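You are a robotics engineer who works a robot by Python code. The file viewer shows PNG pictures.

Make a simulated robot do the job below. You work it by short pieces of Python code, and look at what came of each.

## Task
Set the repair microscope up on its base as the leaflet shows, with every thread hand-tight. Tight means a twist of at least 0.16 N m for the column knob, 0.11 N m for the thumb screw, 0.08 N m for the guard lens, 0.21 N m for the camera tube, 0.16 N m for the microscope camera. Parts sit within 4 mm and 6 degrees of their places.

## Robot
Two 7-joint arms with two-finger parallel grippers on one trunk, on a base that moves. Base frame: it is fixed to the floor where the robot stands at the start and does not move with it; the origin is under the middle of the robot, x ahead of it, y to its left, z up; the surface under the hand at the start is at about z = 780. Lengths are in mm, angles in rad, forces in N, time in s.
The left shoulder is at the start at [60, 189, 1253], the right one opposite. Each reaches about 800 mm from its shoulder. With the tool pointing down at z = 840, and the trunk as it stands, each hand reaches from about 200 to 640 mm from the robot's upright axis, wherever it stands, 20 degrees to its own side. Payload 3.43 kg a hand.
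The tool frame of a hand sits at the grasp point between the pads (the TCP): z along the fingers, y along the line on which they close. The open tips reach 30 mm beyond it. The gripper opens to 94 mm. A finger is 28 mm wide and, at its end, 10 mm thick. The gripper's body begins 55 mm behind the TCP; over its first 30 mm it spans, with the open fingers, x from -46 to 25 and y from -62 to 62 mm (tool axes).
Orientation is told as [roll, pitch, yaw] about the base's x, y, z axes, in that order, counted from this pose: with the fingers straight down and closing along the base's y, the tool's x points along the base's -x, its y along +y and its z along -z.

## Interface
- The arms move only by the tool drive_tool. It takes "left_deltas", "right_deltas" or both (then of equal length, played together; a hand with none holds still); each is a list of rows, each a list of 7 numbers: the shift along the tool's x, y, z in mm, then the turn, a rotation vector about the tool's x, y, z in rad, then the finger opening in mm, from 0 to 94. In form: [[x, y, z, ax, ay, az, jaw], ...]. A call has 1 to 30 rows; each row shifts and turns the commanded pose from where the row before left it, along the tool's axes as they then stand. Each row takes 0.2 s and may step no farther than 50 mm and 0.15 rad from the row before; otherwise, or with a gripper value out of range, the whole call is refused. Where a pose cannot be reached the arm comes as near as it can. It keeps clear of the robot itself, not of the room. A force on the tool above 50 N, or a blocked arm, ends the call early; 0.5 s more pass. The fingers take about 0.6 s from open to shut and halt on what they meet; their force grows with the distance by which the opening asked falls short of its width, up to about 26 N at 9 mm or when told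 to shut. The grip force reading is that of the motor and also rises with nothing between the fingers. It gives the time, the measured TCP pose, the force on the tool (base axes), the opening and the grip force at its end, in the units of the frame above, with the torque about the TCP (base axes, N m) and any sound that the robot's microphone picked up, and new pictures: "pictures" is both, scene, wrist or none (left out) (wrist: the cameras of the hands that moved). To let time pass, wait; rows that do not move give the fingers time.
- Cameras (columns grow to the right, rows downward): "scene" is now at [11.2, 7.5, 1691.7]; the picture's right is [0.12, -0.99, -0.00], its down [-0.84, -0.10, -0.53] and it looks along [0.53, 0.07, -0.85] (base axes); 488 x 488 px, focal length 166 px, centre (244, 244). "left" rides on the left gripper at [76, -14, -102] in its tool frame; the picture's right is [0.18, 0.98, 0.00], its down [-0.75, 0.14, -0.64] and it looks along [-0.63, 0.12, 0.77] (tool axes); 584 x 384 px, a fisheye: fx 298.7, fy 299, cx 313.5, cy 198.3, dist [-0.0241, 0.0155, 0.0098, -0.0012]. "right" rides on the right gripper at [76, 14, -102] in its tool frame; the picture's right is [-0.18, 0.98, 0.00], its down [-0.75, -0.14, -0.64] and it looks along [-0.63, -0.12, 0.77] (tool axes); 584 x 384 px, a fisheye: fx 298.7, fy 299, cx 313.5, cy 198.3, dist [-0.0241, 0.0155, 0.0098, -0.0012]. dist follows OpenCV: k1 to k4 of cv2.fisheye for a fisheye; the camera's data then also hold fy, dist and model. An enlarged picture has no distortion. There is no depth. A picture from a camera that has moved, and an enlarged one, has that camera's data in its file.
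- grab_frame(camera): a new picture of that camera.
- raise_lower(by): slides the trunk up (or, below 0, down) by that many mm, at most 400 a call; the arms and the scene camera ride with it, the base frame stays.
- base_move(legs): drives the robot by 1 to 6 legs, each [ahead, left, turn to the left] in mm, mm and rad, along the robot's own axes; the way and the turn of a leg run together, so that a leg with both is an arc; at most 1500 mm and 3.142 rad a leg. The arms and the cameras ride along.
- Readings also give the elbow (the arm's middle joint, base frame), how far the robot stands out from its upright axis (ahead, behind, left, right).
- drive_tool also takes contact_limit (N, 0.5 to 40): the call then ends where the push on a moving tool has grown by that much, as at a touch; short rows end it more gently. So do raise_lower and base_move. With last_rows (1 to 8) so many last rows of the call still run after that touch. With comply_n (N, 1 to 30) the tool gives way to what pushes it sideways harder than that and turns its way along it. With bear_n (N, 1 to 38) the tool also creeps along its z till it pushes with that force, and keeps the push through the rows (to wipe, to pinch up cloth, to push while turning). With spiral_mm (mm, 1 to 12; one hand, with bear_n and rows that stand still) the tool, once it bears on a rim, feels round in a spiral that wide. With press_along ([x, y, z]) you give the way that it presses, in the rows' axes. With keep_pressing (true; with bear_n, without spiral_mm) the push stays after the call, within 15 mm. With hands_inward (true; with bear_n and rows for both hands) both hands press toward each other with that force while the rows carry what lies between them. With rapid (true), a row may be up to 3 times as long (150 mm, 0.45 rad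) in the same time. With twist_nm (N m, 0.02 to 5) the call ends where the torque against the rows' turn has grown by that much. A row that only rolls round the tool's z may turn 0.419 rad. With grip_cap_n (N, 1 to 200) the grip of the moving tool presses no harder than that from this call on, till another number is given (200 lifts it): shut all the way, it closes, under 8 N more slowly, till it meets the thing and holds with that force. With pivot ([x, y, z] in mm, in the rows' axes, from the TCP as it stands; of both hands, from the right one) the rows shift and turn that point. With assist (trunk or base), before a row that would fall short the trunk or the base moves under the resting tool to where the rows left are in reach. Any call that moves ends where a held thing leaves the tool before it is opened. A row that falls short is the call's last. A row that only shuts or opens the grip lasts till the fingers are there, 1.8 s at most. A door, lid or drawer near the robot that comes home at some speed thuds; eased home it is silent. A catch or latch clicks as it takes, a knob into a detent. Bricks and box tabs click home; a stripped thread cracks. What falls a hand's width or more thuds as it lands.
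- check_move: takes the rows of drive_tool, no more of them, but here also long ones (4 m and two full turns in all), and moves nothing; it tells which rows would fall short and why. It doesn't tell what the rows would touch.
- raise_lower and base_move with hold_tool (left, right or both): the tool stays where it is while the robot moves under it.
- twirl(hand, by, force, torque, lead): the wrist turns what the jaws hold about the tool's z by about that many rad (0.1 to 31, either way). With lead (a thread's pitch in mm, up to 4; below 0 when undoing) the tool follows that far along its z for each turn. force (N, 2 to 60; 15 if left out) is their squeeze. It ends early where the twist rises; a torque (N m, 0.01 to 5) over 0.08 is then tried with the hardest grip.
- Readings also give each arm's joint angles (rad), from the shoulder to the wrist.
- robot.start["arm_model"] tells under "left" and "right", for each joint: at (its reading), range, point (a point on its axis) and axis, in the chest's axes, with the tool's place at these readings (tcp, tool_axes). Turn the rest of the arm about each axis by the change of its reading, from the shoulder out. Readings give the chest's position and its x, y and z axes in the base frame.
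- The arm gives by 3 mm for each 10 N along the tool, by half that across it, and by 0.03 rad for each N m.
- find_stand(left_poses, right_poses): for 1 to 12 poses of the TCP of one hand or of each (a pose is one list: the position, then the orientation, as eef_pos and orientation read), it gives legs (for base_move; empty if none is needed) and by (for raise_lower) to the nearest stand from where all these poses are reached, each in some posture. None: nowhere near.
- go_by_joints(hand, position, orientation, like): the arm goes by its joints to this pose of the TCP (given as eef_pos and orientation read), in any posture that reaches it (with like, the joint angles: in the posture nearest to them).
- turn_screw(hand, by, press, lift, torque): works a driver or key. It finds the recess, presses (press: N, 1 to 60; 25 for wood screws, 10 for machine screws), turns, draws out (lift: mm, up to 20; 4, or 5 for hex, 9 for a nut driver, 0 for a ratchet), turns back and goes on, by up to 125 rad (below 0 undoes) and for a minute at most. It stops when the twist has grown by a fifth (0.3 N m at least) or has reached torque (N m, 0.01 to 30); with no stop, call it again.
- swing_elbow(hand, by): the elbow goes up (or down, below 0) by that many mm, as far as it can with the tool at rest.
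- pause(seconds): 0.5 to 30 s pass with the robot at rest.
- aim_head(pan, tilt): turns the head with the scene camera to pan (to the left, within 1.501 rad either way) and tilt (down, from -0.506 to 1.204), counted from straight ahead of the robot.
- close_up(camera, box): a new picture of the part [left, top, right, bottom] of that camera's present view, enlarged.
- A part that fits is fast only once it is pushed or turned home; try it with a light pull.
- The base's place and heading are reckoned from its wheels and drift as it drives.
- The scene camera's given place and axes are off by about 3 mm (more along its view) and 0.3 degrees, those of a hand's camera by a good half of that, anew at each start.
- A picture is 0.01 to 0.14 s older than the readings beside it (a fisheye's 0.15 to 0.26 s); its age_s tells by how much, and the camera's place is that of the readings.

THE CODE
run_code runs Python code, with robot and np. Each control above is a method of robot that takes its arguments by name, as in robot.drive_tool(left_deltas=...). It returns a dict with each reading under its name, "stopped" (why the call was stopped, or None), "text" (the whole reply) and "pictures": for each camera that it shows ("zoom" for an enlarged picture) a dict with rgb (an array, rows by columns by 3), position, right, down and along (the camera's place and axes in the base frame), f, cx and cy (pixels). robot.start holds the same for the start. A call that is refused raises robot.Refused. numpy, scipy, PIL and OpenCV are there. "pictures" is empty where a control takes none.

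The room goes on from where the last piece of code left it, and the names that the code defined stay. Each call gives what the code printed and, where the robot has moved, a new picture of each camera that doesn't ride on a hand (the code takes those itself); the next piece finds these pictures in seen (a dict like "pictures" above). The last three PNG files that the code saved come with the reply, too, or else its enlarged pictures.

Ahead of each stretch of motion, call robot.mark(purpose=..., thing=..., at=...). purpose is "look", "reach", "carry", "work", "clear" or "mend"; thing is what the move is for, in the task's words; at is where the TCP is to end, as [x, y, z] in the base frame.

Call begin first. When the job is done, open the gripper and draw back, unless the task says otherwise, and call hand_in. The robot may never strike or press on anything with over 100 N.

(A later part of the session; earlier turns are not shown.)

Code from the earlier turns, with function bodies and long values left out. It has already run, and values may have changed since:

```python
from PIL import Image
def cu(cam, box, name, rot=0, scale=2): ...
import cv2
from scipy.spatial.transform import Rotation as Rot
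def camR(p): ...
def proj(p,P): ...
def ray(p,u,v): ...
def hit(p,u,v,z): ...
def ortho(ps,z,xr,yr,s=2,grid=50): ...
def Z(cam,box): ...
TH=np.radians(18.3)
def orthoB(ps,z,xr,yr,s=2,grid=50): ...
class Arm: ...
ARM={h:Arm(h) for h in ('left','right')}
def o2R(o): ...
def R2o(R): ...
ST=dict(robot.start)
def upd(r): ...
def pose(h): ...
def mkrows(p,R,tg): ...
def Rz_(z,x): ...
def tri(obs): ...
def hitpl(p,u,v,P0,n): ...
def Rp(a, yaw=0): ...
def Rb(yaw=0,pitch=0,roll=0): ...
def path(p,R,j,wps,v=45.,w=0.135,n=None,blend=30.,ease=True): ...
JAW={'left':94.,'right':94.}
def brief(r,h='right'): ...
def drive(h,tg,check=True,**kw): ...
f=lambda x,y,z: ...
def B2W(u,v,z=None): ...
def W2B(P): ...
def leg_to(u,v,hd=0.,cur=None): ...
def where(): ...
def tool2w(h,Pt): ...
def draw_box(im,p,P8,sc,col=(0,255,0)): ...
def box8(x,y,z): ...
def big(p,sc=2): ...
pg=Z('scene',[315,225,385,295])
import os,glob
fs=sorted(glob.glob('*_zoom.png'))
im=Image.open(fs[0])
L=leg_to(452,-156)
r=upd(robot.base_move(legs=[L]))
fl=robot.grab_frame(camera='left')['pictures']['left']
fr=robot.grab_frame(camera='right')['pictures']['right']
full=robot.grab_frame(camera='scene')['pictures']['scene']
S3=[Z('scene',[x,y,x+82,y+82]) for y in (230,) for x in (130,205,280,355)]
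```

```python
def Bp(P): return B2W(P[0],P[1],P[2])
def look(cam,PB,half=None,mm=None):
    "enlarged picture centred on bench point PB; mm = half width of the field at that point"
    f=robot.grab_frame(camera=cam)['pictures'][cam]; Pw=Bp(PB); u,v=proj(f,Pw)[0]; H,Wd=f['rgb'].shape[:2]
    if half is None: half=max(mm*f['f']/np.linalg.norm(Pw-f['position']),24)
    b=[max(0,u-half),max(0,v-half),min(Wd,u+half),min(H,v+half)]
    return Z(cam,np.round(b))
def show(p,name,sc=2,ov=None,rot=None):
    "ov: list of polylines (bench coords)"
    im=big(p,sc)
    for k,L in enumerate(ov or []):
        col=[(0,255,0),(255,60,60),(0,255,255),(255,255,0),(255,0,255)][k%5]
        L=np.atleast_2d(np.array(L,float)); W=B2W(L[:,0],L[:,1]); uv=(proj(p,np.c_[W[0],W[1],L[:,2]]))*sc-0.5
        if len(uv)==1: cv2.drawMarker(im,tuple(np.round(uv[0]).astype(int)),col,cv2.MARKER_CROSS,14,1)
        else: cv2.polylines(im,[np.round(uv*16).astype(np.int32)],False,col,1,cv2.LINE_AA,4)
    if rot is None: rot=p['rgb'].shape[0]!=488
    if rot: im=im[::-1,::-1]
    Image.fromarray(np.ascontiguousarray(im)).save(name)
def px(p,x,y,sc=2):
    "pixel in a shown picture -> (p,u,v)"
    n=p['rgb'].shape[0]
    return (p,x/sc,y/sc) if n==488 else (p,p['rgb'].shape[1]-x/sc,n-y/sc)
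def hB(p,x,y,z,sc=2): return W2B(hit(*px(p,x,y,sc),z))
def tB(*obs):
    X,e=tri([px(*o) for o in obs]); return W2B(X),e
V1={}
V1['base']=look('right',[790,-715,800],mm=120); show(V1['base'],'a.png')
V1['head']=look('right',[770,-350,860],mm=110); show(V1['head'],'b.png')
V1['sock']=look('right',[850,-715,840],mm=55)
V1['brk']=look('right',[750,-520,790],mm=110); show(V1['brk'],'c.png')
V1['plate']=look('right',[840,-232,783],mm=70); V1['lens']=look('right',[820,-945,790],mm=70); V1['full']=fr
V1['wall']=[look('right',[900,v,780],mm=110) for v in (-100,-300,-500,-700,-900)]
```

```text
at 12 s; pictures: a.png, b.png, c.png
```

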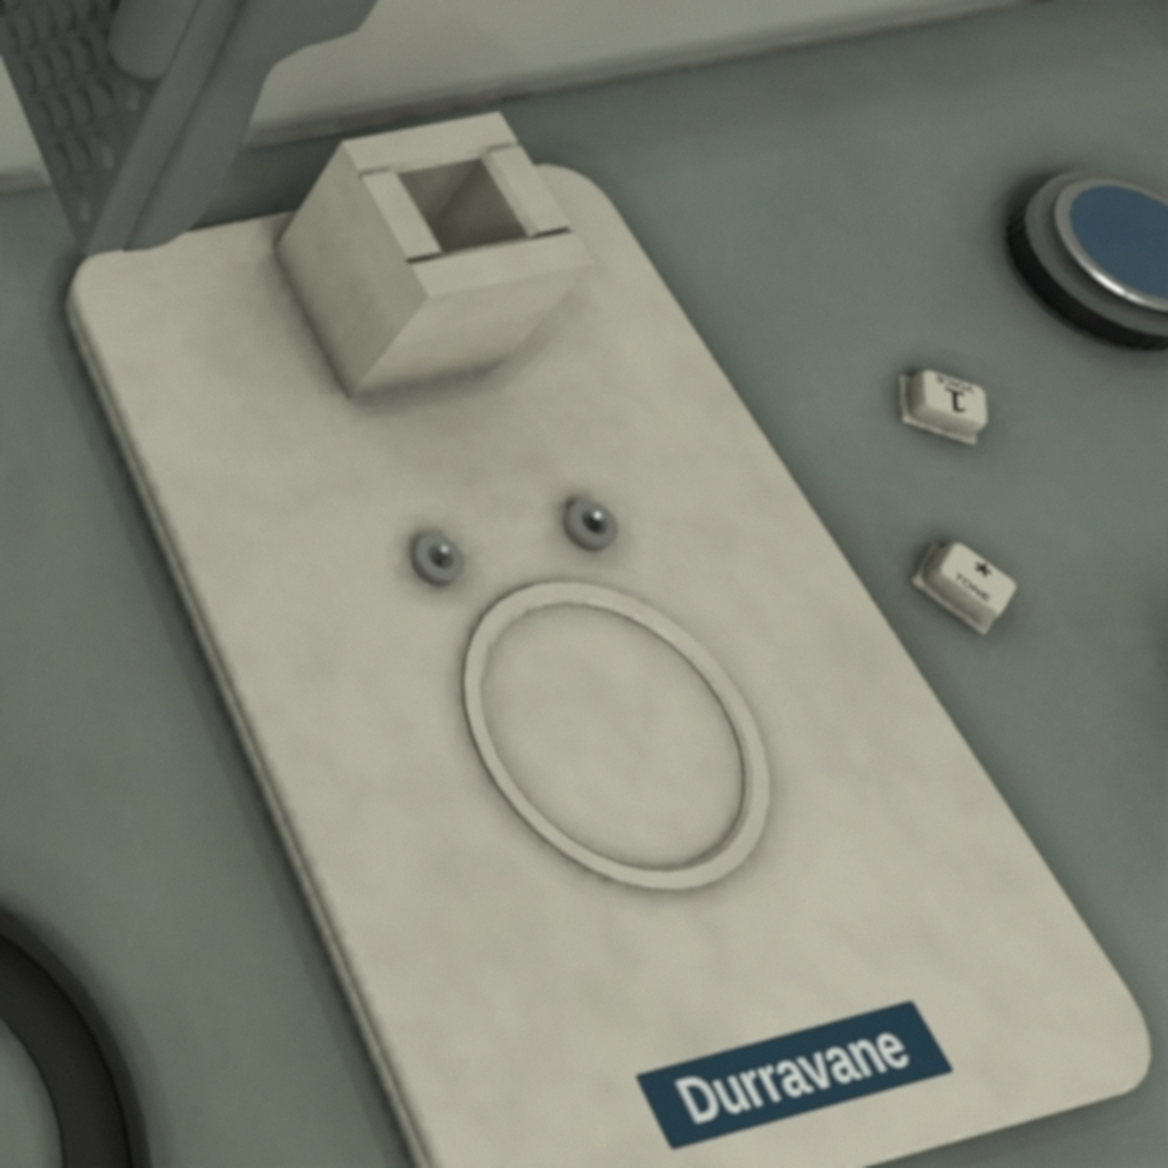

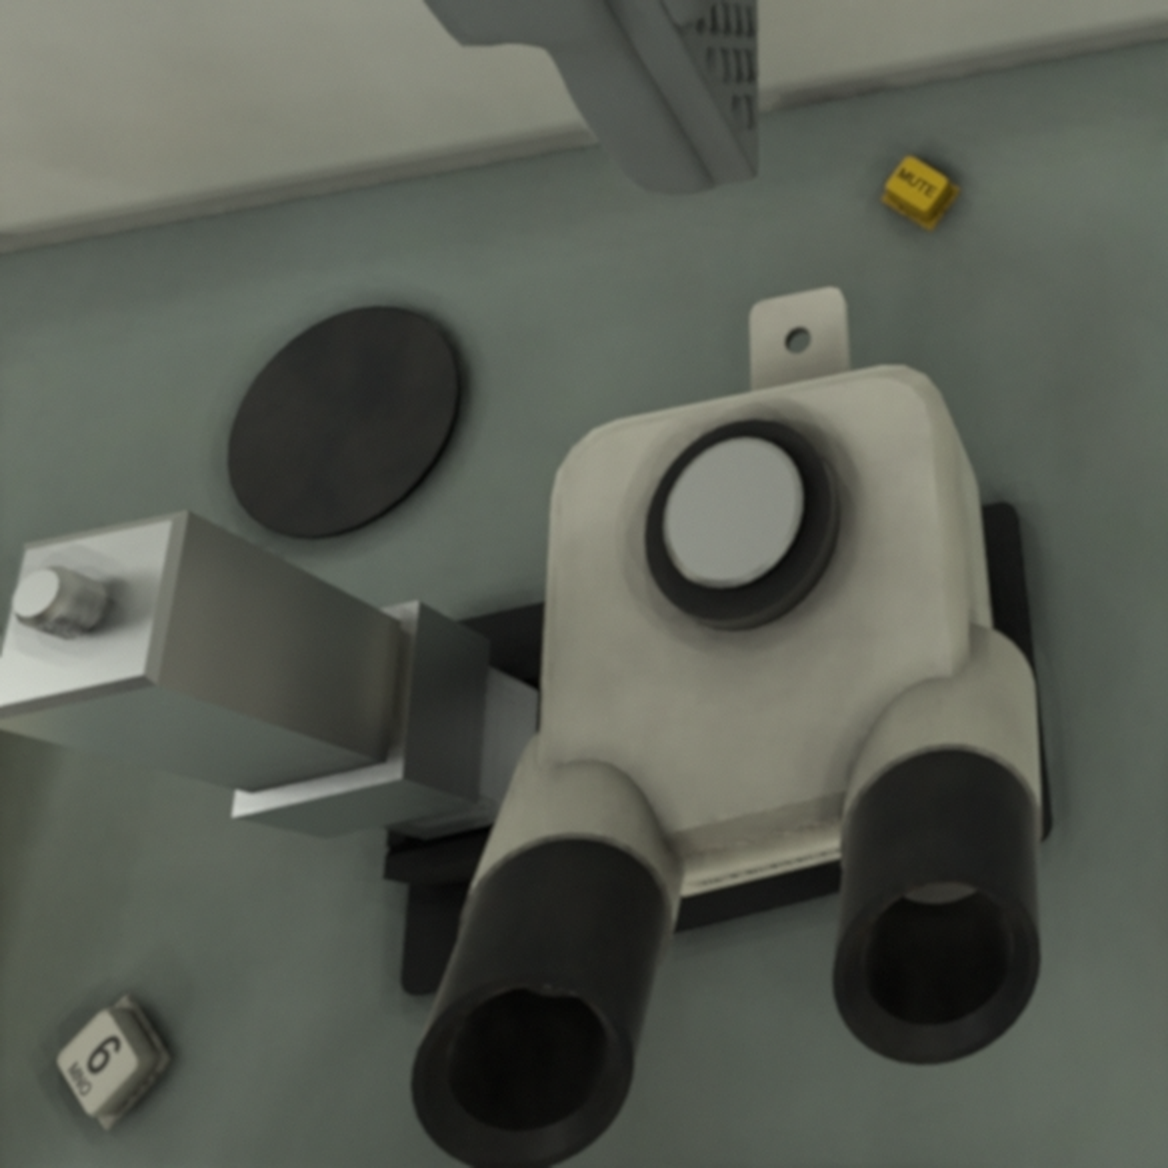

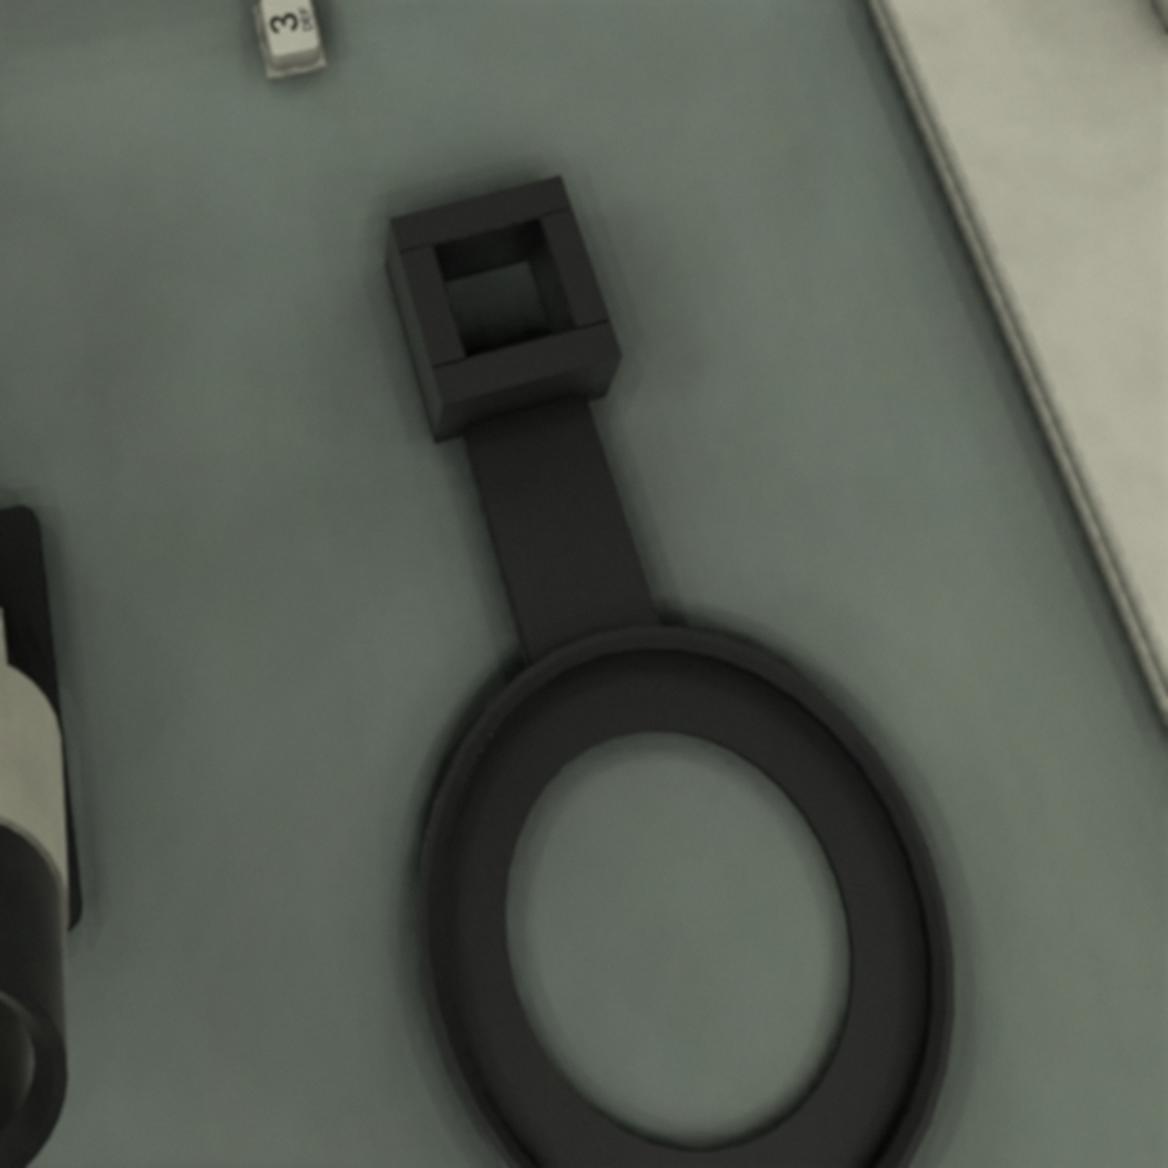

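```python
b=V1['base']; hd=V1['head']
print('wall',hB(hd,0,254,780),hB(hd,590,146,780),hB(hd,1168,39,780),hB(b,0,194,780),hB(b,600,95,780),hB(b,1040,0,780))
for z in (794,):
    print('label',[hB(b,*q,z) for q in ((637,1076),(912,1001),(952,1071),(672,1149))])
    print('left edge',hB(b,78,305,z),hB(b,441,1160,z),'right',hB(b,625,218,z),hB(b,1135,995,z),'back',hB(b,100,252,z),hB(b,545,165,z),'front',hB(b,880,1163,z))
    print('sock bottom',hB(b,277,247,z),hB(b,352,396,z),hB(b,497,366,z))
for z in (850,854,858): print(z,'sock top',[hB(b,*q,z) for q in ((342,142),(428,294),(592,263),(500,112))])
print('bosses',hB(b,440,556,799),hB(b,594,520,799))
def circ_fit(P):
    P=np.array(P)[:,:2]; A_=np.c_[2*P,np.ones(len(P))]; s=np.linalg.lstsq(A_,(P**2).sum(1),rcond=None)[0]; r=np.sqrt(s[2]+s[0]**2+s[1]**2); return s[:2],r,np.abs(np.linalg.norm(P-s[:2],axis=1)-r).max()
def circ(c,r,n=60,ax=(0,0,1)):
    ax=np.array(ax,float); ax/=np.linalg.norm(ax); a=np.cross(ax,[0,1,0] if abs(ax[1])<0.9 else [1,0,0]); a/=np.linalg.norm(a); b_=np.cross(ax,a); t=np.linspace(0,2*np.pi,n+1)
    return np.array(c,float)+r*(np.outer(np.cos(t),a)+np.outer(np.sin(t),b_))
print('ring outer',circ_fit([hB(b,*q,796) for q in ((464,680),(565,581),(770,790),(672,889),(700,633),(530,835))]))
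print('plate',circ_fit([hB(hd,*q,784) for q in ((228,460),(380,306),(461,385),(310,537),(280,350),(410,493))]))
Image.fromarray(orthoB(V1['wall']+[V1['head'],V1['brk'],V1['base'],V1['lens']],780,(620,960),(-1020,-50),1.9)).save('a.png')
```

```text
wall [ 903.62 -131.18  780.  ] [ 904.92 -299.67  780.  ] [ 906.72 -480.32  780.  ] [ 908.8  -629.69  780.  ] [ 906.64 -834.1   780.  ] [  913.12 -1002.48   780.  ]
label [array([ 662.64, -688.17,  794.  ]), array([ 663.57, -757.78,  794.  ]), array([ 650.04, -757.72,  794.  ]), array([ 649.17, -688.17,  794.  ])]
left edge [ 862.58 -634.27  794.  ] [ 657.  -637.8  794. ] right [ 858.26 -806.14  794.  ] [ 654.86 -808.62  794.  ] back [ 877.47 -646.91  794.  ] [ 879.56 -792.26  794.  ] front [ 638.29 -731.07  794.  ]
sock bottom [ 869.07 -699.13  794.  ] [ 821.84 -699.48  794.  ] [ 822.3  -743.99  794.  ]
850 sock top [array([ 870.65, -700.61,  850.  ]), array([ 824.44, -701.45,  850.  ]), array([ 824.45, -747.68,  850.  ]), array([ 871.31, -748.02,  850.  ])]
854 sock top [array([ 868.63, -698.17,  854.  ]), array([ 822.86, -699.  ,  854.  ]), array([ 822.87, -744.79,  854.  ]), array([ 869.28, -745.12,  854.  ])]
858 sock top [array([ 866.6 , -695.73,  858.  ]), array([ 821.28, -696.56,  858.  ]), array([ 821.29, -741.9 ,  858.  ]), array([ 867.25, -742.22,  858.  ])]
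bosses [ 775.13 -699.06  799.  ] [ 776.04 -743.78  799.  ]
ring outer (array([ 729.05, -722.36]), np.float64(36.21989318800204), np.float64(1.5364529513229073))
plate (array([ 835.55, -239.08]), np.float64(30.140785207560878), np.float64(0.3017041327419676))
at 12 s; pictures: a.png
```

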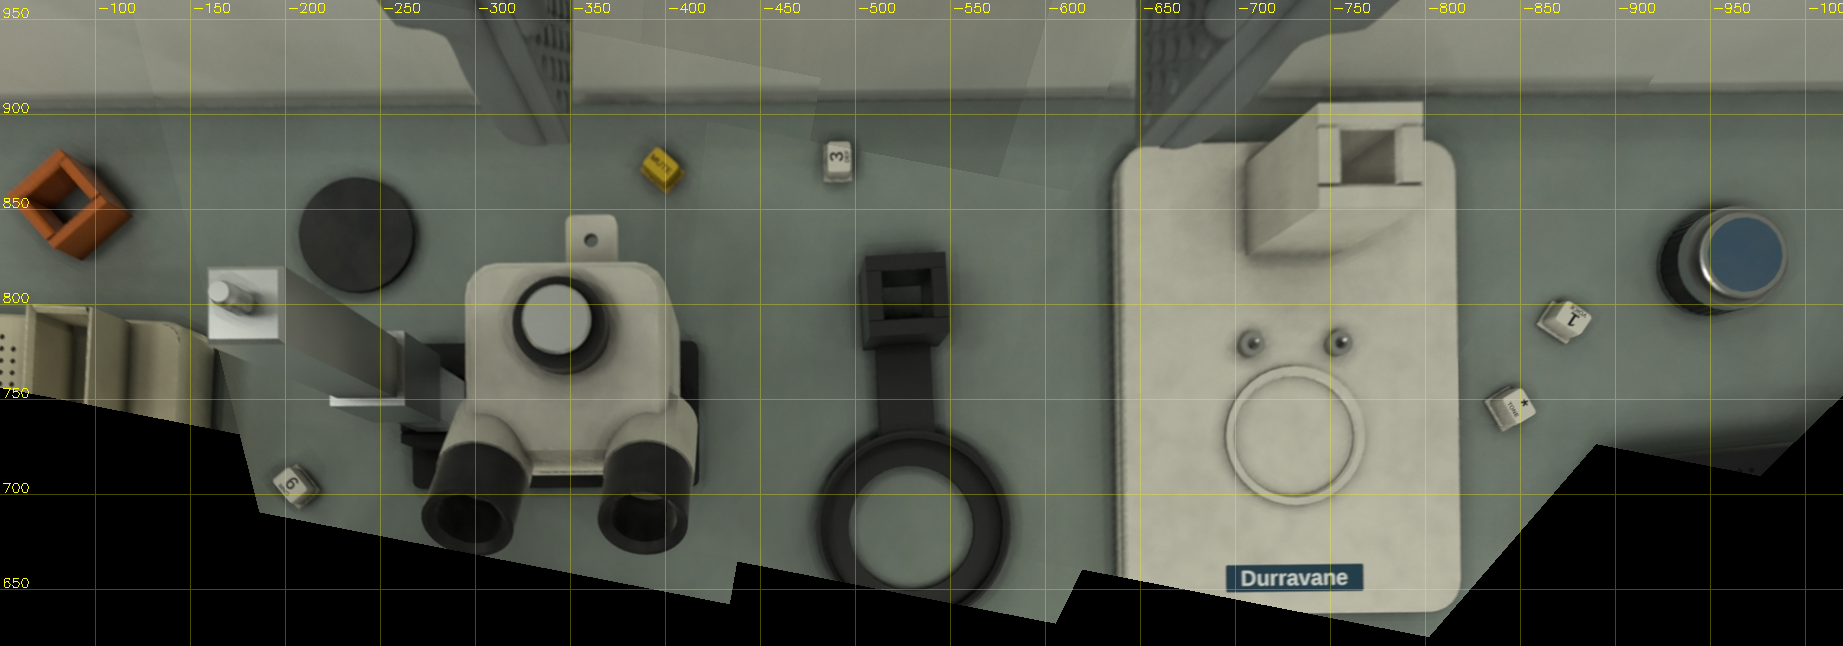

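```python
Wsock=B2W(845.9,-721.8); Wplate=B2W(835.55,-239.08)
TH+=0.0125; OFF=np.zeros(2); OFF=np.array([850,-720])-W2B(Wsock); print(TH,OFF); where()
PL=W2B(Wplate); print(PL)
def gob(h,wps,**kw):
    "wps in bench coords: (pos,R,jaw)"
    pk={k:kw.pop(k) for k in ('v','w','n','blend','ease') if k in kw}
    p,R=pose(h); r=drive(h,path(p,R,JAW[h],[(Bp(a[0]),a[1],a[2]) for a in wps],**pk),**kw); brief(r,h); return r
def mark(purpose,thing,PB): robot.mark(purpose=purpose,thing=thing,at=[float(x) for x in Bp(PB)])
def tcpB(h='right'): return W2B(pose(h)[0])
mark('reach','stage plate',[PL[0],PL[1],812])
r=gob('right',[([PL[0]-5,PL[1]-15,1050],Rb(),76),([PL[0],PL[1],1010],Rb(),76),([PL[0],PL[1],875],Rb(),76)],blend=50)
V2={}
V2['plate']=look('right',[PL[0],PL[1],783],mm=55); show(V2['plate'],'a.png',ov=[circ([PL[0],PL[1],784],30)])
V2['full']=robot.grab_frame(camera='right')['pictures']['right']; show(V2['full'],'b.png',rot=True)
```

```text
0.3318952531149623 [13.19 12.32]
robot at [ 458.84 -152.7 ] heading -0.97
[ 845.68 -237.19]
t=15.6 right B=[ 845.05 -236.09  875.7 ] eul=[0.11 0.   0.06] F=[-1.05 -0.59  0.4 ] T=[ 0.01  0.02 -0.03] w=76.5 g=0.1 q=[-0.33  1.11  0.65  1.31  0.06  0.07  0.26] chest=1342.4 stopped=None
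    right joints allow a turn about the tool's z of : [5.411, -6.109]
at 16 s; pictures: scene, a.png, b.png
```

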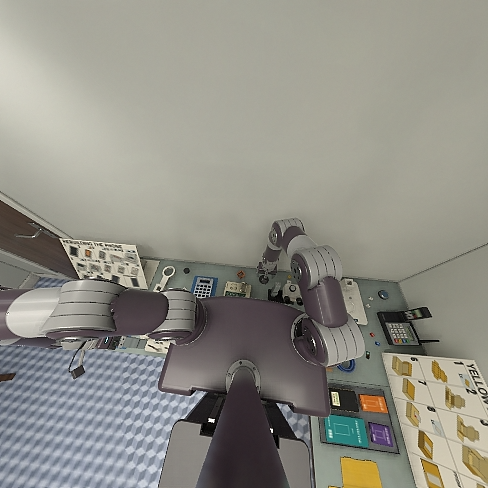

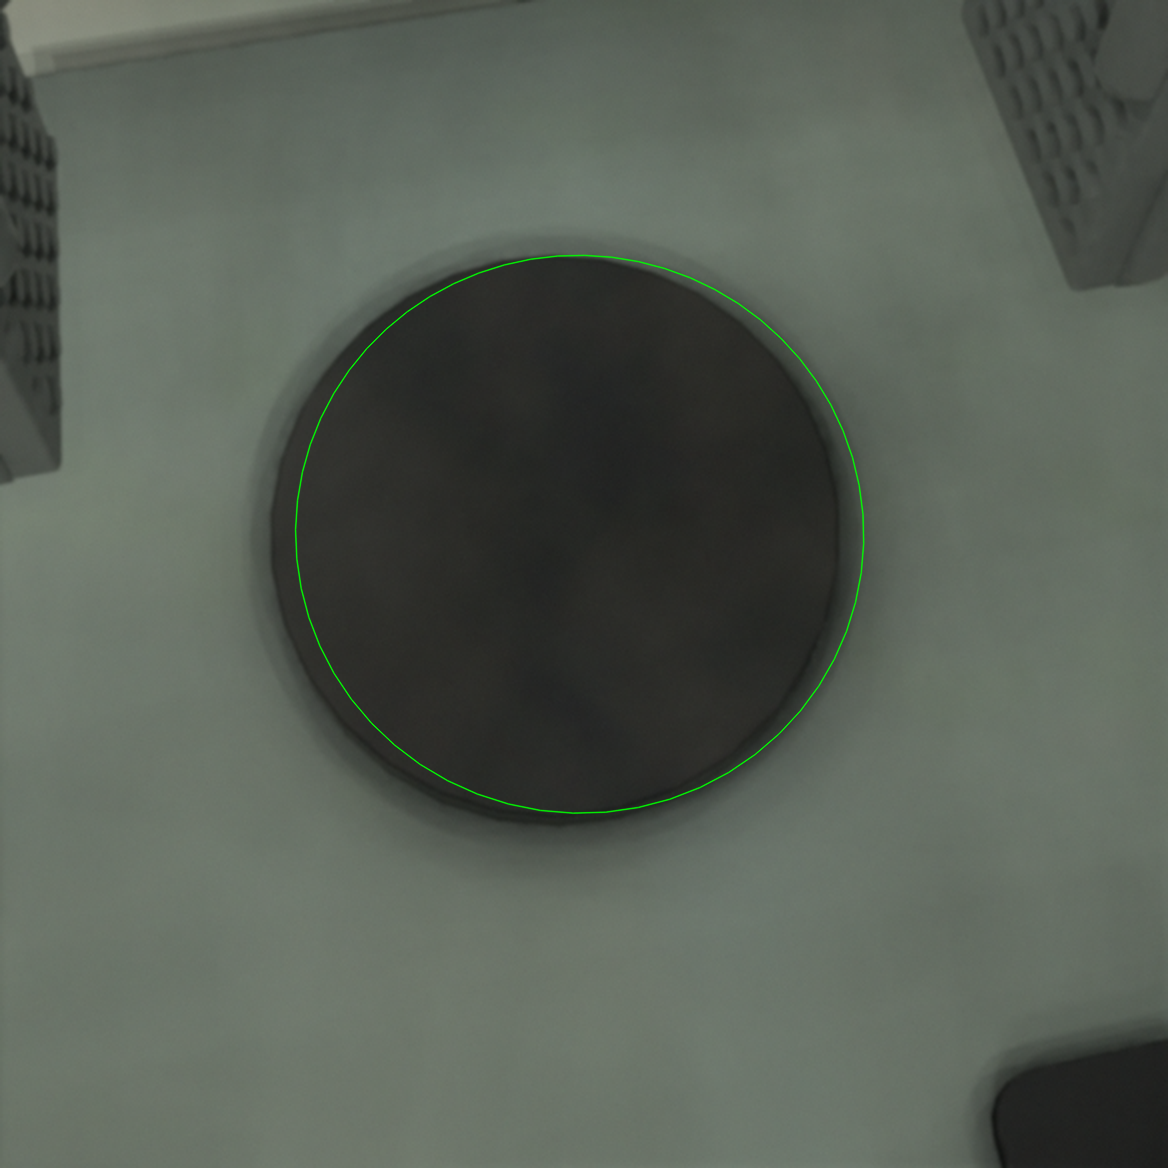

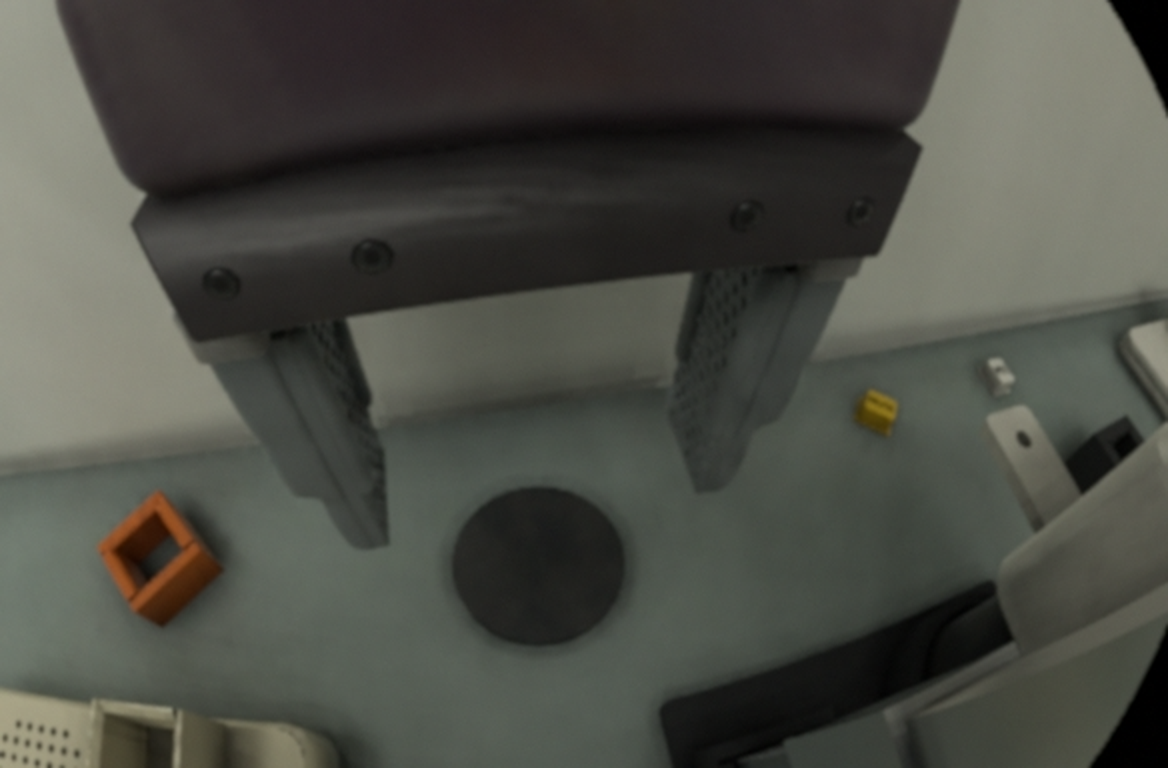

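```python
def w2tool(P,h='right'):
    p,R=pose(h); return (np.asarray(P)-p)@R
def hT(p,x,y,val,axis=2,h='right',sc=2):
    "intersect pixel ray with a plane in the tool frame"
    pp,R=pose(h); q=px(p,x,y,sc); return w2tool(hitpl(q[0],q[1],q[2],pp+R[:,axis]*val,R[:,axis]),h)
pp=V2['plate']
print(w2tool(pp['position']), ST['right_width'])
print(hT(pp,61,468,30),hT(pp,1072,290,30)); print(hT(pp,61,468,38.2,1),hT(pp,1072,290,-38.2,1))
print('plate',[circ_fit([hB(pp,*q,z) for q in ((271,530),(560,256),(839,520),(560,813),(355,335),(750,735))]) for z in (780,784)])
def lookT(PT,mm,h='right'): return look(h,W2B(tool2w(h,PT)[0]),mm=mm)
def TB(L,h='right'): return W2B(tool2w(h,np.array(L,float)))
f1=lookT([0,40,0],45); f2=lookT([0,-40,0],45)
ovs=lambda y:[TB([[14,y,-40],[14,y,30],[-14,y,30],[-14,y,-40]]),TB([[0,y,0]]),TB([[0,y,30]])]
show(f1,'a.png',ov=ovs(38.2)); show(f2,'b.png',ov=ovs(-38.2))
```

```text
[  75.61   14.72 -102.97] 76.5
[13.61 40.68 30.  ] [ 13.49 -37.48  30.  ]
[19.53 38.2  17.31] [ 12.63 -38.2   31.83]
plate [(array([ 847.79, -234.85]), np.float64(30.614796388775826), np.float64(0.12063116612833724)), (array([ 846.21, -234.59]), np.float64(29.998494498705007), np.float64(0.11820275816596748))]
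at 16 s; pictures: a.png, b.png
```

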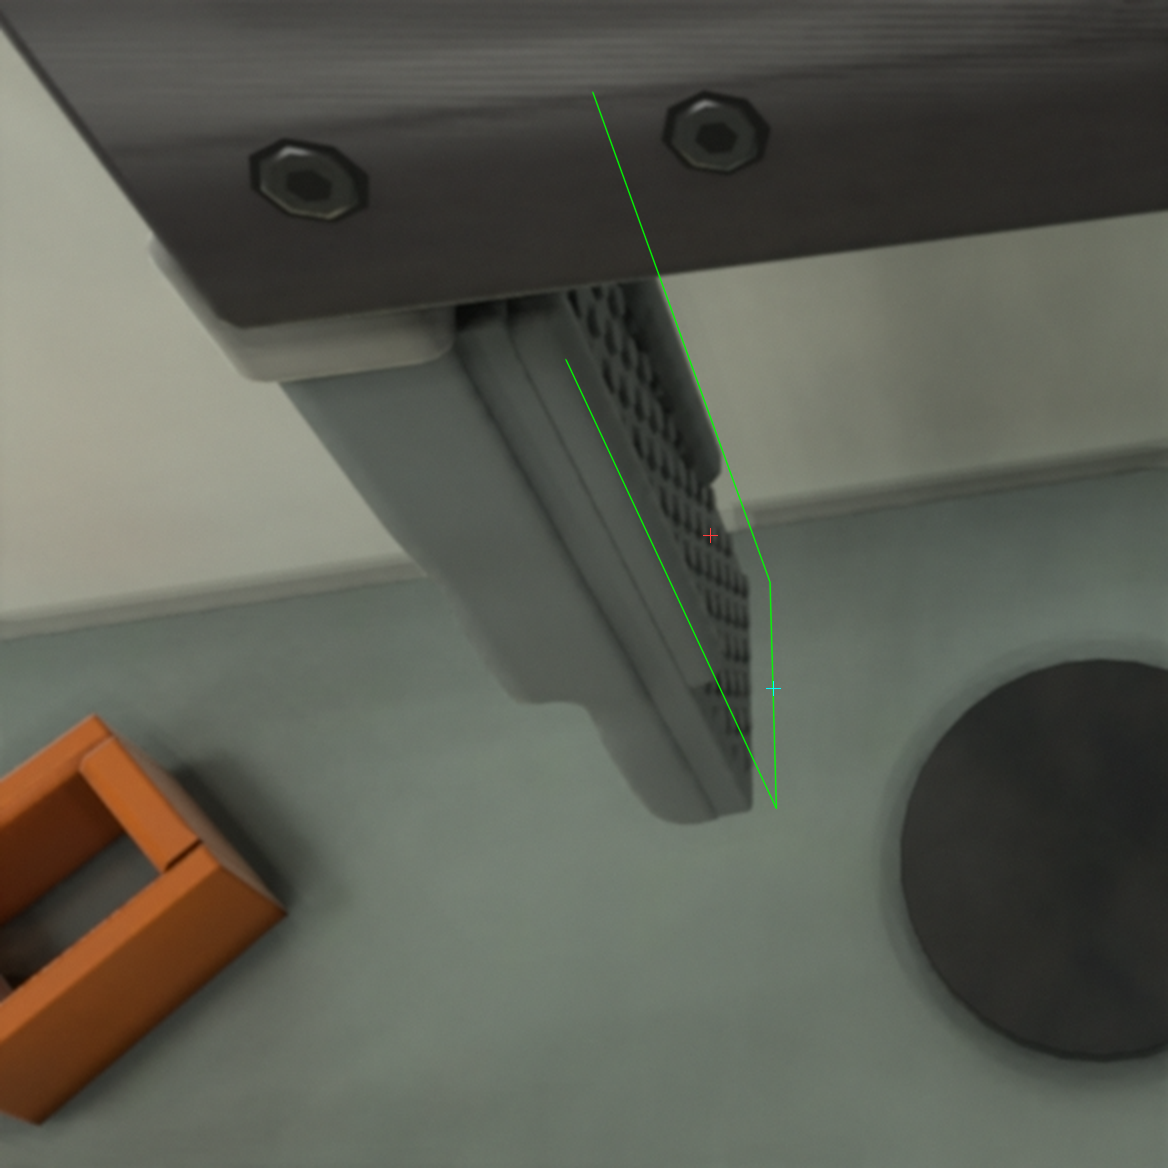

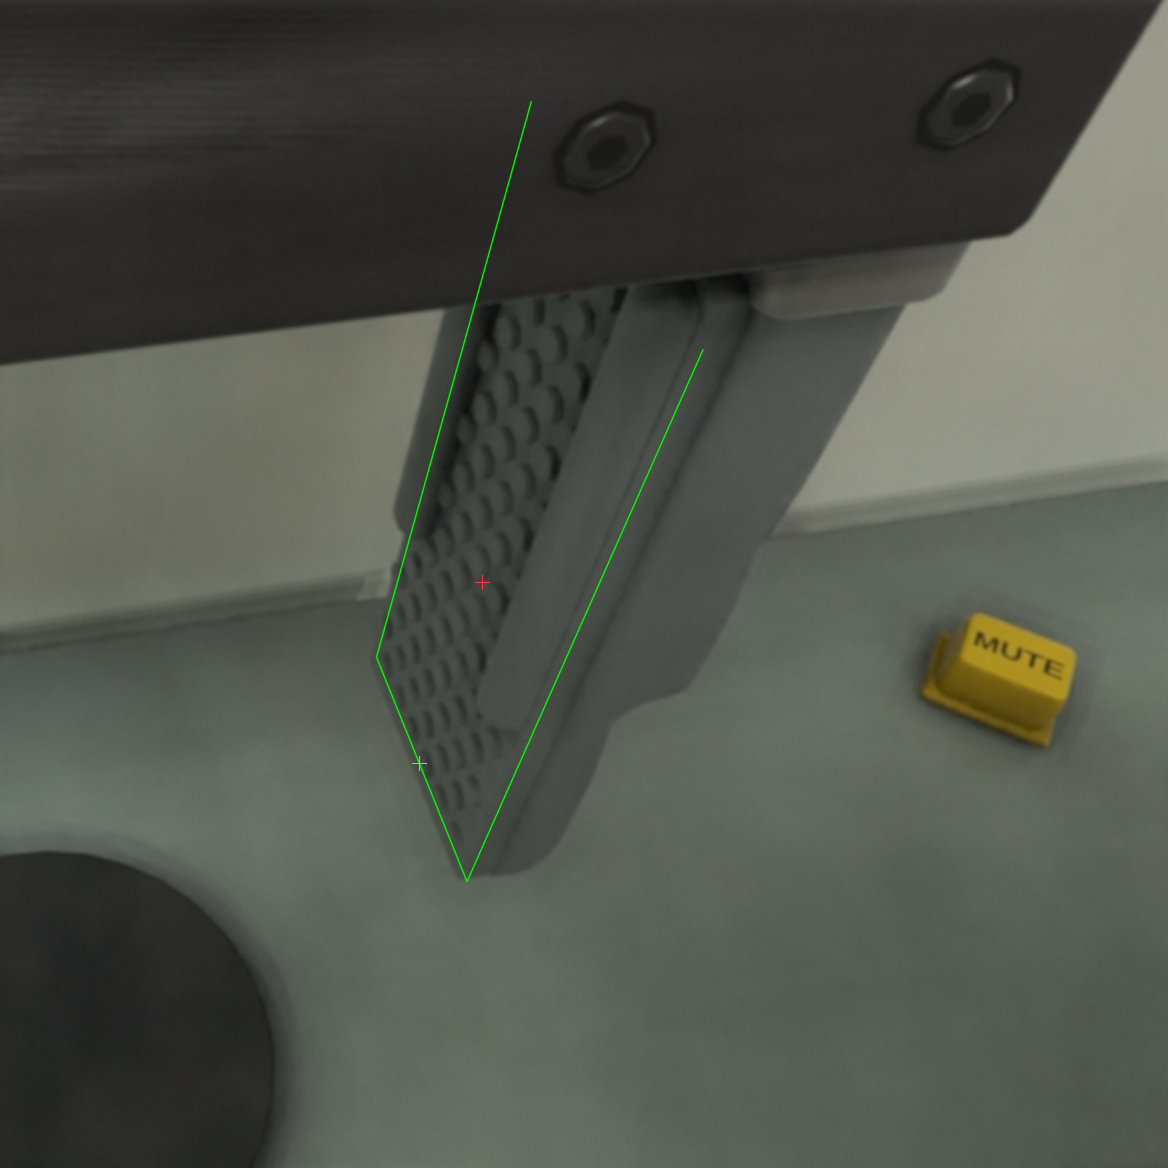

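```python
g=robot.grab_frame(camera='right'); print(g.keys()); print(g['text'])
np.set_printoptions(precision=4)
def camtool(pic,p,R): return (np.array(pic['position'])-p)@R, camR(pic)@R
for h in ('left','right'):
    print(h,*camtool(robot.start['pictures'][h],np.array(robot.start[h+'_eef_pos']),o2R(robot.start[h+'_orientation'])),sep='\n')
    print(h,'now',*camtool(robot.grab_frame(camera=h)['pictures'][h],*pose(h)),sep='\n')
for h in ('left','right'):
    p,R=ARM[h].fk(np.array(ST[h+'_joint angles'])); Rc=np.array(ST['chest axes']).T
    print(h,Rc@p+ST['chest position']-pose(h)[0])
np.set_printoptions(precision=2)
```

```text
dict_keys(['stopped', 'text', 'taken', 'pictures'])
taken
left
[  75.7015  -16.4    -101.4243]
[[ 0.1833  0.983  -0.0003]
 [-0.7531  0.1403 -0.6429]
 [-0.632   0.118   0.766 ]]
left
now
[  76.8562  -15.6879 -102.4074]
[[ 0.1835  0.983   0.0025]
 [-0.7533  0.1422 -0.6421]
 [-0.6315  0.1161  0.7666]]
right
[  77.5325   15.0454 -101.0451]
[[-0.1831  0.9831 -0.0013]
 [-0.7527 -0.1411 -0.6431]
 [-0.6323 -0.1167  0.7658]]
right
now
[  75.6097   14.7185 -102.9708]
[[-0.1841  0.9829  0.0006]
 [-0.7533 -0.1408 -0.6424]
 [-0.6314 -0.1187  0.7664]]
left [-1.8904  0.2929  1.0633]
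right [-0.9528  0.4716  1.5576]
at 16 s; pictures: none, as the robot has not moved
```

```python
def orth(M):
    U,_,Vt=np.linalg.svd(M); return U@Vt
RCT={'right':orth(np.array([[-0.1835,0.983,0],[-0.753,-0.141,-0.6427],[-0.632,-0.1175,0.766]])),'left':orth(np.array([[0.1835,0.983,0],[-0.753,0.141,-0.6427],[-0.632,0.1175,0.766]]))}
PCN={'right':np.array([76.4,14.7,-102.]),'left':np.array([76.4,-15.5,-102.])}
PCC={'right':np.array([75.6,13.1,-102.5]),'left':np.array([76.,-14.,-102.])}
LOG=[]; POSE={}
def pose_raw(h): return np.array(ST[h+'_eef_pos'],float), o2R(ST[h+'_orientation'])
def pose(h):
    key=(h,ST['t'])
    if key not in POSE:
        p,R=pose_raw(h); f=robot.grab_frame(camera=h)['pictures'][h]
        Rc=orth(camR(f)).T@RCT[h]; pc=np.array(f['position'])-Rc@PCN[h]
        LOG.append((h,ST['t'],p,R,pc,Rc)); POSE[key]=((p+pc)/2,orth(R+Rc))
    return POSE[key]
def fix(pic,h):
    p,R=pose(h); pic=dict(pic); M=RCT[h]@R.T
    pic['position']=p+R@PCC[h]; pic['right'],pic['down'],pic['along']=M; pic['tool']=(p,R); return pic
def G(cam):
    f=robot.grab_frame(camera=cam)['pictures'][cam]; return f if cam=='scene' else fix(f,cam)
def Z(cam,box):
    f=robot.close_up(camera=cam,box=[int(b) for b in box])['pictures']['zoom']; return f if cam=='scene' else fix(f,cam)
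PL=np.array([846.2,-236.2])
r=gob('right',[([PL[0],PL[1],816],Rb(),72)])
r=gob('right',[([PL[0],PL[1],805],Rb(),72)],n=8,ease=False,contact_limit=3)
print(r['text'])
show(look('right',[PL[0],PL[1],783],mm=50),'a.png',ov=[circ([PL[0],PL[1],784],30)])
```

```text
t=17.1 right B=[ 845.32 -237.45  816.5 ] eul=[-0.06 -0.17  0.12] F=[ 0.34 -0.86 -0.6 ] T=[0.   0.03 0.03] w=72.4 g=0.2 q=[-0.33  1.34  0.6   1.13 -0.01  0.07  0.32] chest=1342.4 stopped=None
    right joints allow a turn about the tool's z of : [5.411, -6.109]
t=18.9 right B=[ 845.39 -236.31  810.9 ] eul=[-0.06 -0.06  0.12] F=[0.83 0.56 2.3 ] T=[0.07 0.02 0.02] w=72.2 g=0.0 q=[-0.34  1.37  0.59  1.11  0.01  0.07  0.3 ] chest=1342.4 stopped=stopped in row 7 (right hand): the force on the tool changed by as much as was asked; the commanded pose now lies on the row's line, as far along as the tool got
    right joints allow a turn about the tool's z of : [5.411, -3.316]
    stopped in row 7 (right hand) : the force on the tool changed by as much as was asked; the commanded pose now lies on the row's line, as far along as the tool got
t: 18.9
left_eef_pos: [333.2, 372.8, 1081.9]
left_orientation: [-0.722, 0.001, 0.318]
left_contact_force: [0.6, 0.0, -0.7]
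left_ft_torque: [-0.05, 0.03, 0.0]
left_width: 94.2
left_gripper_force: 0.0
left_joint angles: [1.791, 0.73, 0.435, 1.733, -0.175, 0.96, -1.632]
left_elbow: [341.5, 413.8, 1492.5]
right_eef_pos: [867.8, 36.1, 810.9]
right_orientation: [-0.001, -0.001, 0.334]
right_contact_force: [0.6, 0.8, 2.3]
right_ft_torque: [0.06, 0.04, 0.02]
right_width: 72.2
right_gripper_force: 0.0
right_joint angles: [-0.335, 1.367, 0.59, 1.11, 0.009, 0.072, 0.305]
right_elbow: [826.2, 3.9, 1282.3]
right joints allow a turn about the tool's z of: [5.411, -3.316]
trunk travel left (down, up): [-914.0, 76.0]
robot x, y, heading: [475.0, -10.8, 0.315]
stands out: [434.0, 246.0, 598.0, 270.0]
chest position: [477.6, -9.6, 1342.4]
chest axes: [[0.9511, 0.3089, -0.0005], [-0.3089, 0.9511, -0.0016], [-0.0001, 0.0016, 1.0]]
head pan, tilt: [0.122, 1.007]
stopped in row 7 (right hand): the force on the tool changed by as much as was asked; the commanded pose now lies on the row's line, as far along as the tool got
at 19 s; pictures: scene, a.png
```

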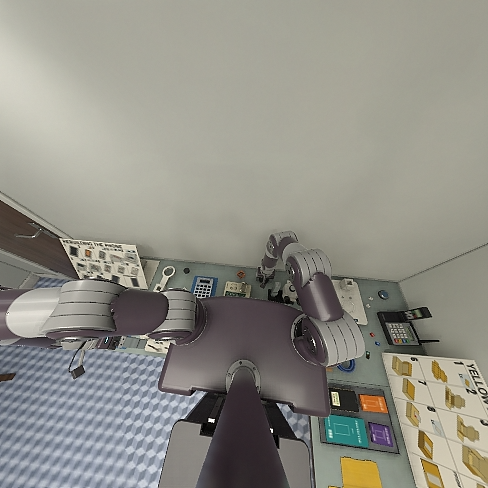

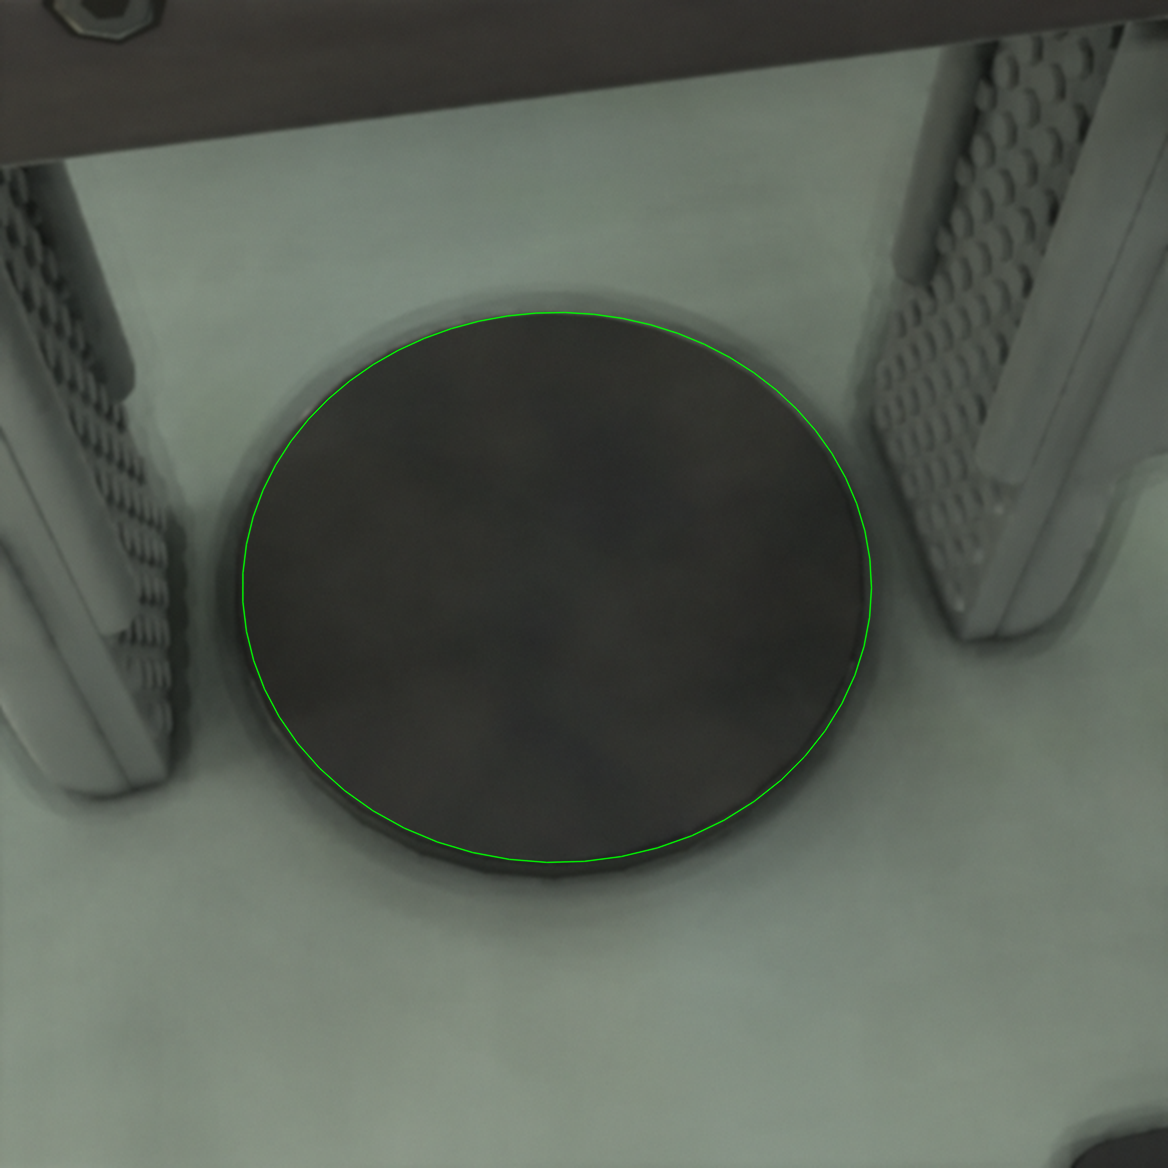

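```python
def rel(h,rows,**kw):
    r=upd(robot.drive_tool(**{h+'_deltas':[list(map(float,a)) for a in rows]},**kw)); JAW[h]=rows[-1][6]; brief(r,h); return r
_brief=brief
def brief(r,h='right'):
    p=np.array(r[h+'_eef_pos']); R=o2R(r[h+'_orientation']); Rz=Rot.from_euler('z',-TH).as_matrix()
    print(f"t={r['t']} {h} B={W2B(p)} eul={np.degrees(R2o(Rz@R))} F={Rz@np.array(r[h+'_contact_force'])} T={Rz@np.array(r[h+'_ft_torque'])} w={r[h+'_width']} g={r[h+'_gripper_force']} q={np.array(r[h+'_joint angles'])} chest={r['chest position'][2]} stopped={r['stopped']}")
    for k in r:
        if k not in robot.start and k!='pictures' and not k.startswith('stopped') and 'joints allow' not in k: print('   ',k,':',r[k])
r=rel('right',[[0,0,-1.5,0,0,0,66],[0,0,0,0,0,0,48]])
if r['right_width']>55:
    RG=W2B(B2W(733.5,-721)); mark('carry','stage plate',[733.5,-720,826])
    r=gob('right',[([845,-237,915],Rb(),48),([840,-480,915],Rb(),48),([734,-720,900],Rb(),48),([734,-720,862],Rb(),48)],blend=60)
    q=look('right',[734,-720,800],mm=75); show(q,'a.png',ov=[circ([733.5,-720,796],31),TB(circ([0,0,27],30))]); V2['ring']=q
```

```text
t=19.6 right B=[ 845.93 -236.6   811.7 ] eul=[-0.11 -0.06  0.12] F=[ 0.38  0.19 -1.2 ] T=[-0.04  0.03  0.03] w=58.6 g=26.0 q=[-0.34  1.36  0.59  1.11 -0.01  0.07  0.32] chest=1342.4 stopped=None
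t=23.9 right B=[ 731.24 -720.97  861.1 ] eul=[ 0.23  0.   -0.22] F=[ 0.12 -0.25 -0.8 ] T=[-0.    0.02 -0.02] w=58.6 g=25.9 q=[ 1.04  1.32  0.51  0.92  0.    0.4  -1.05] chest=1339.4 stopped=None
at 24 s; pictures: scene, a.png
```

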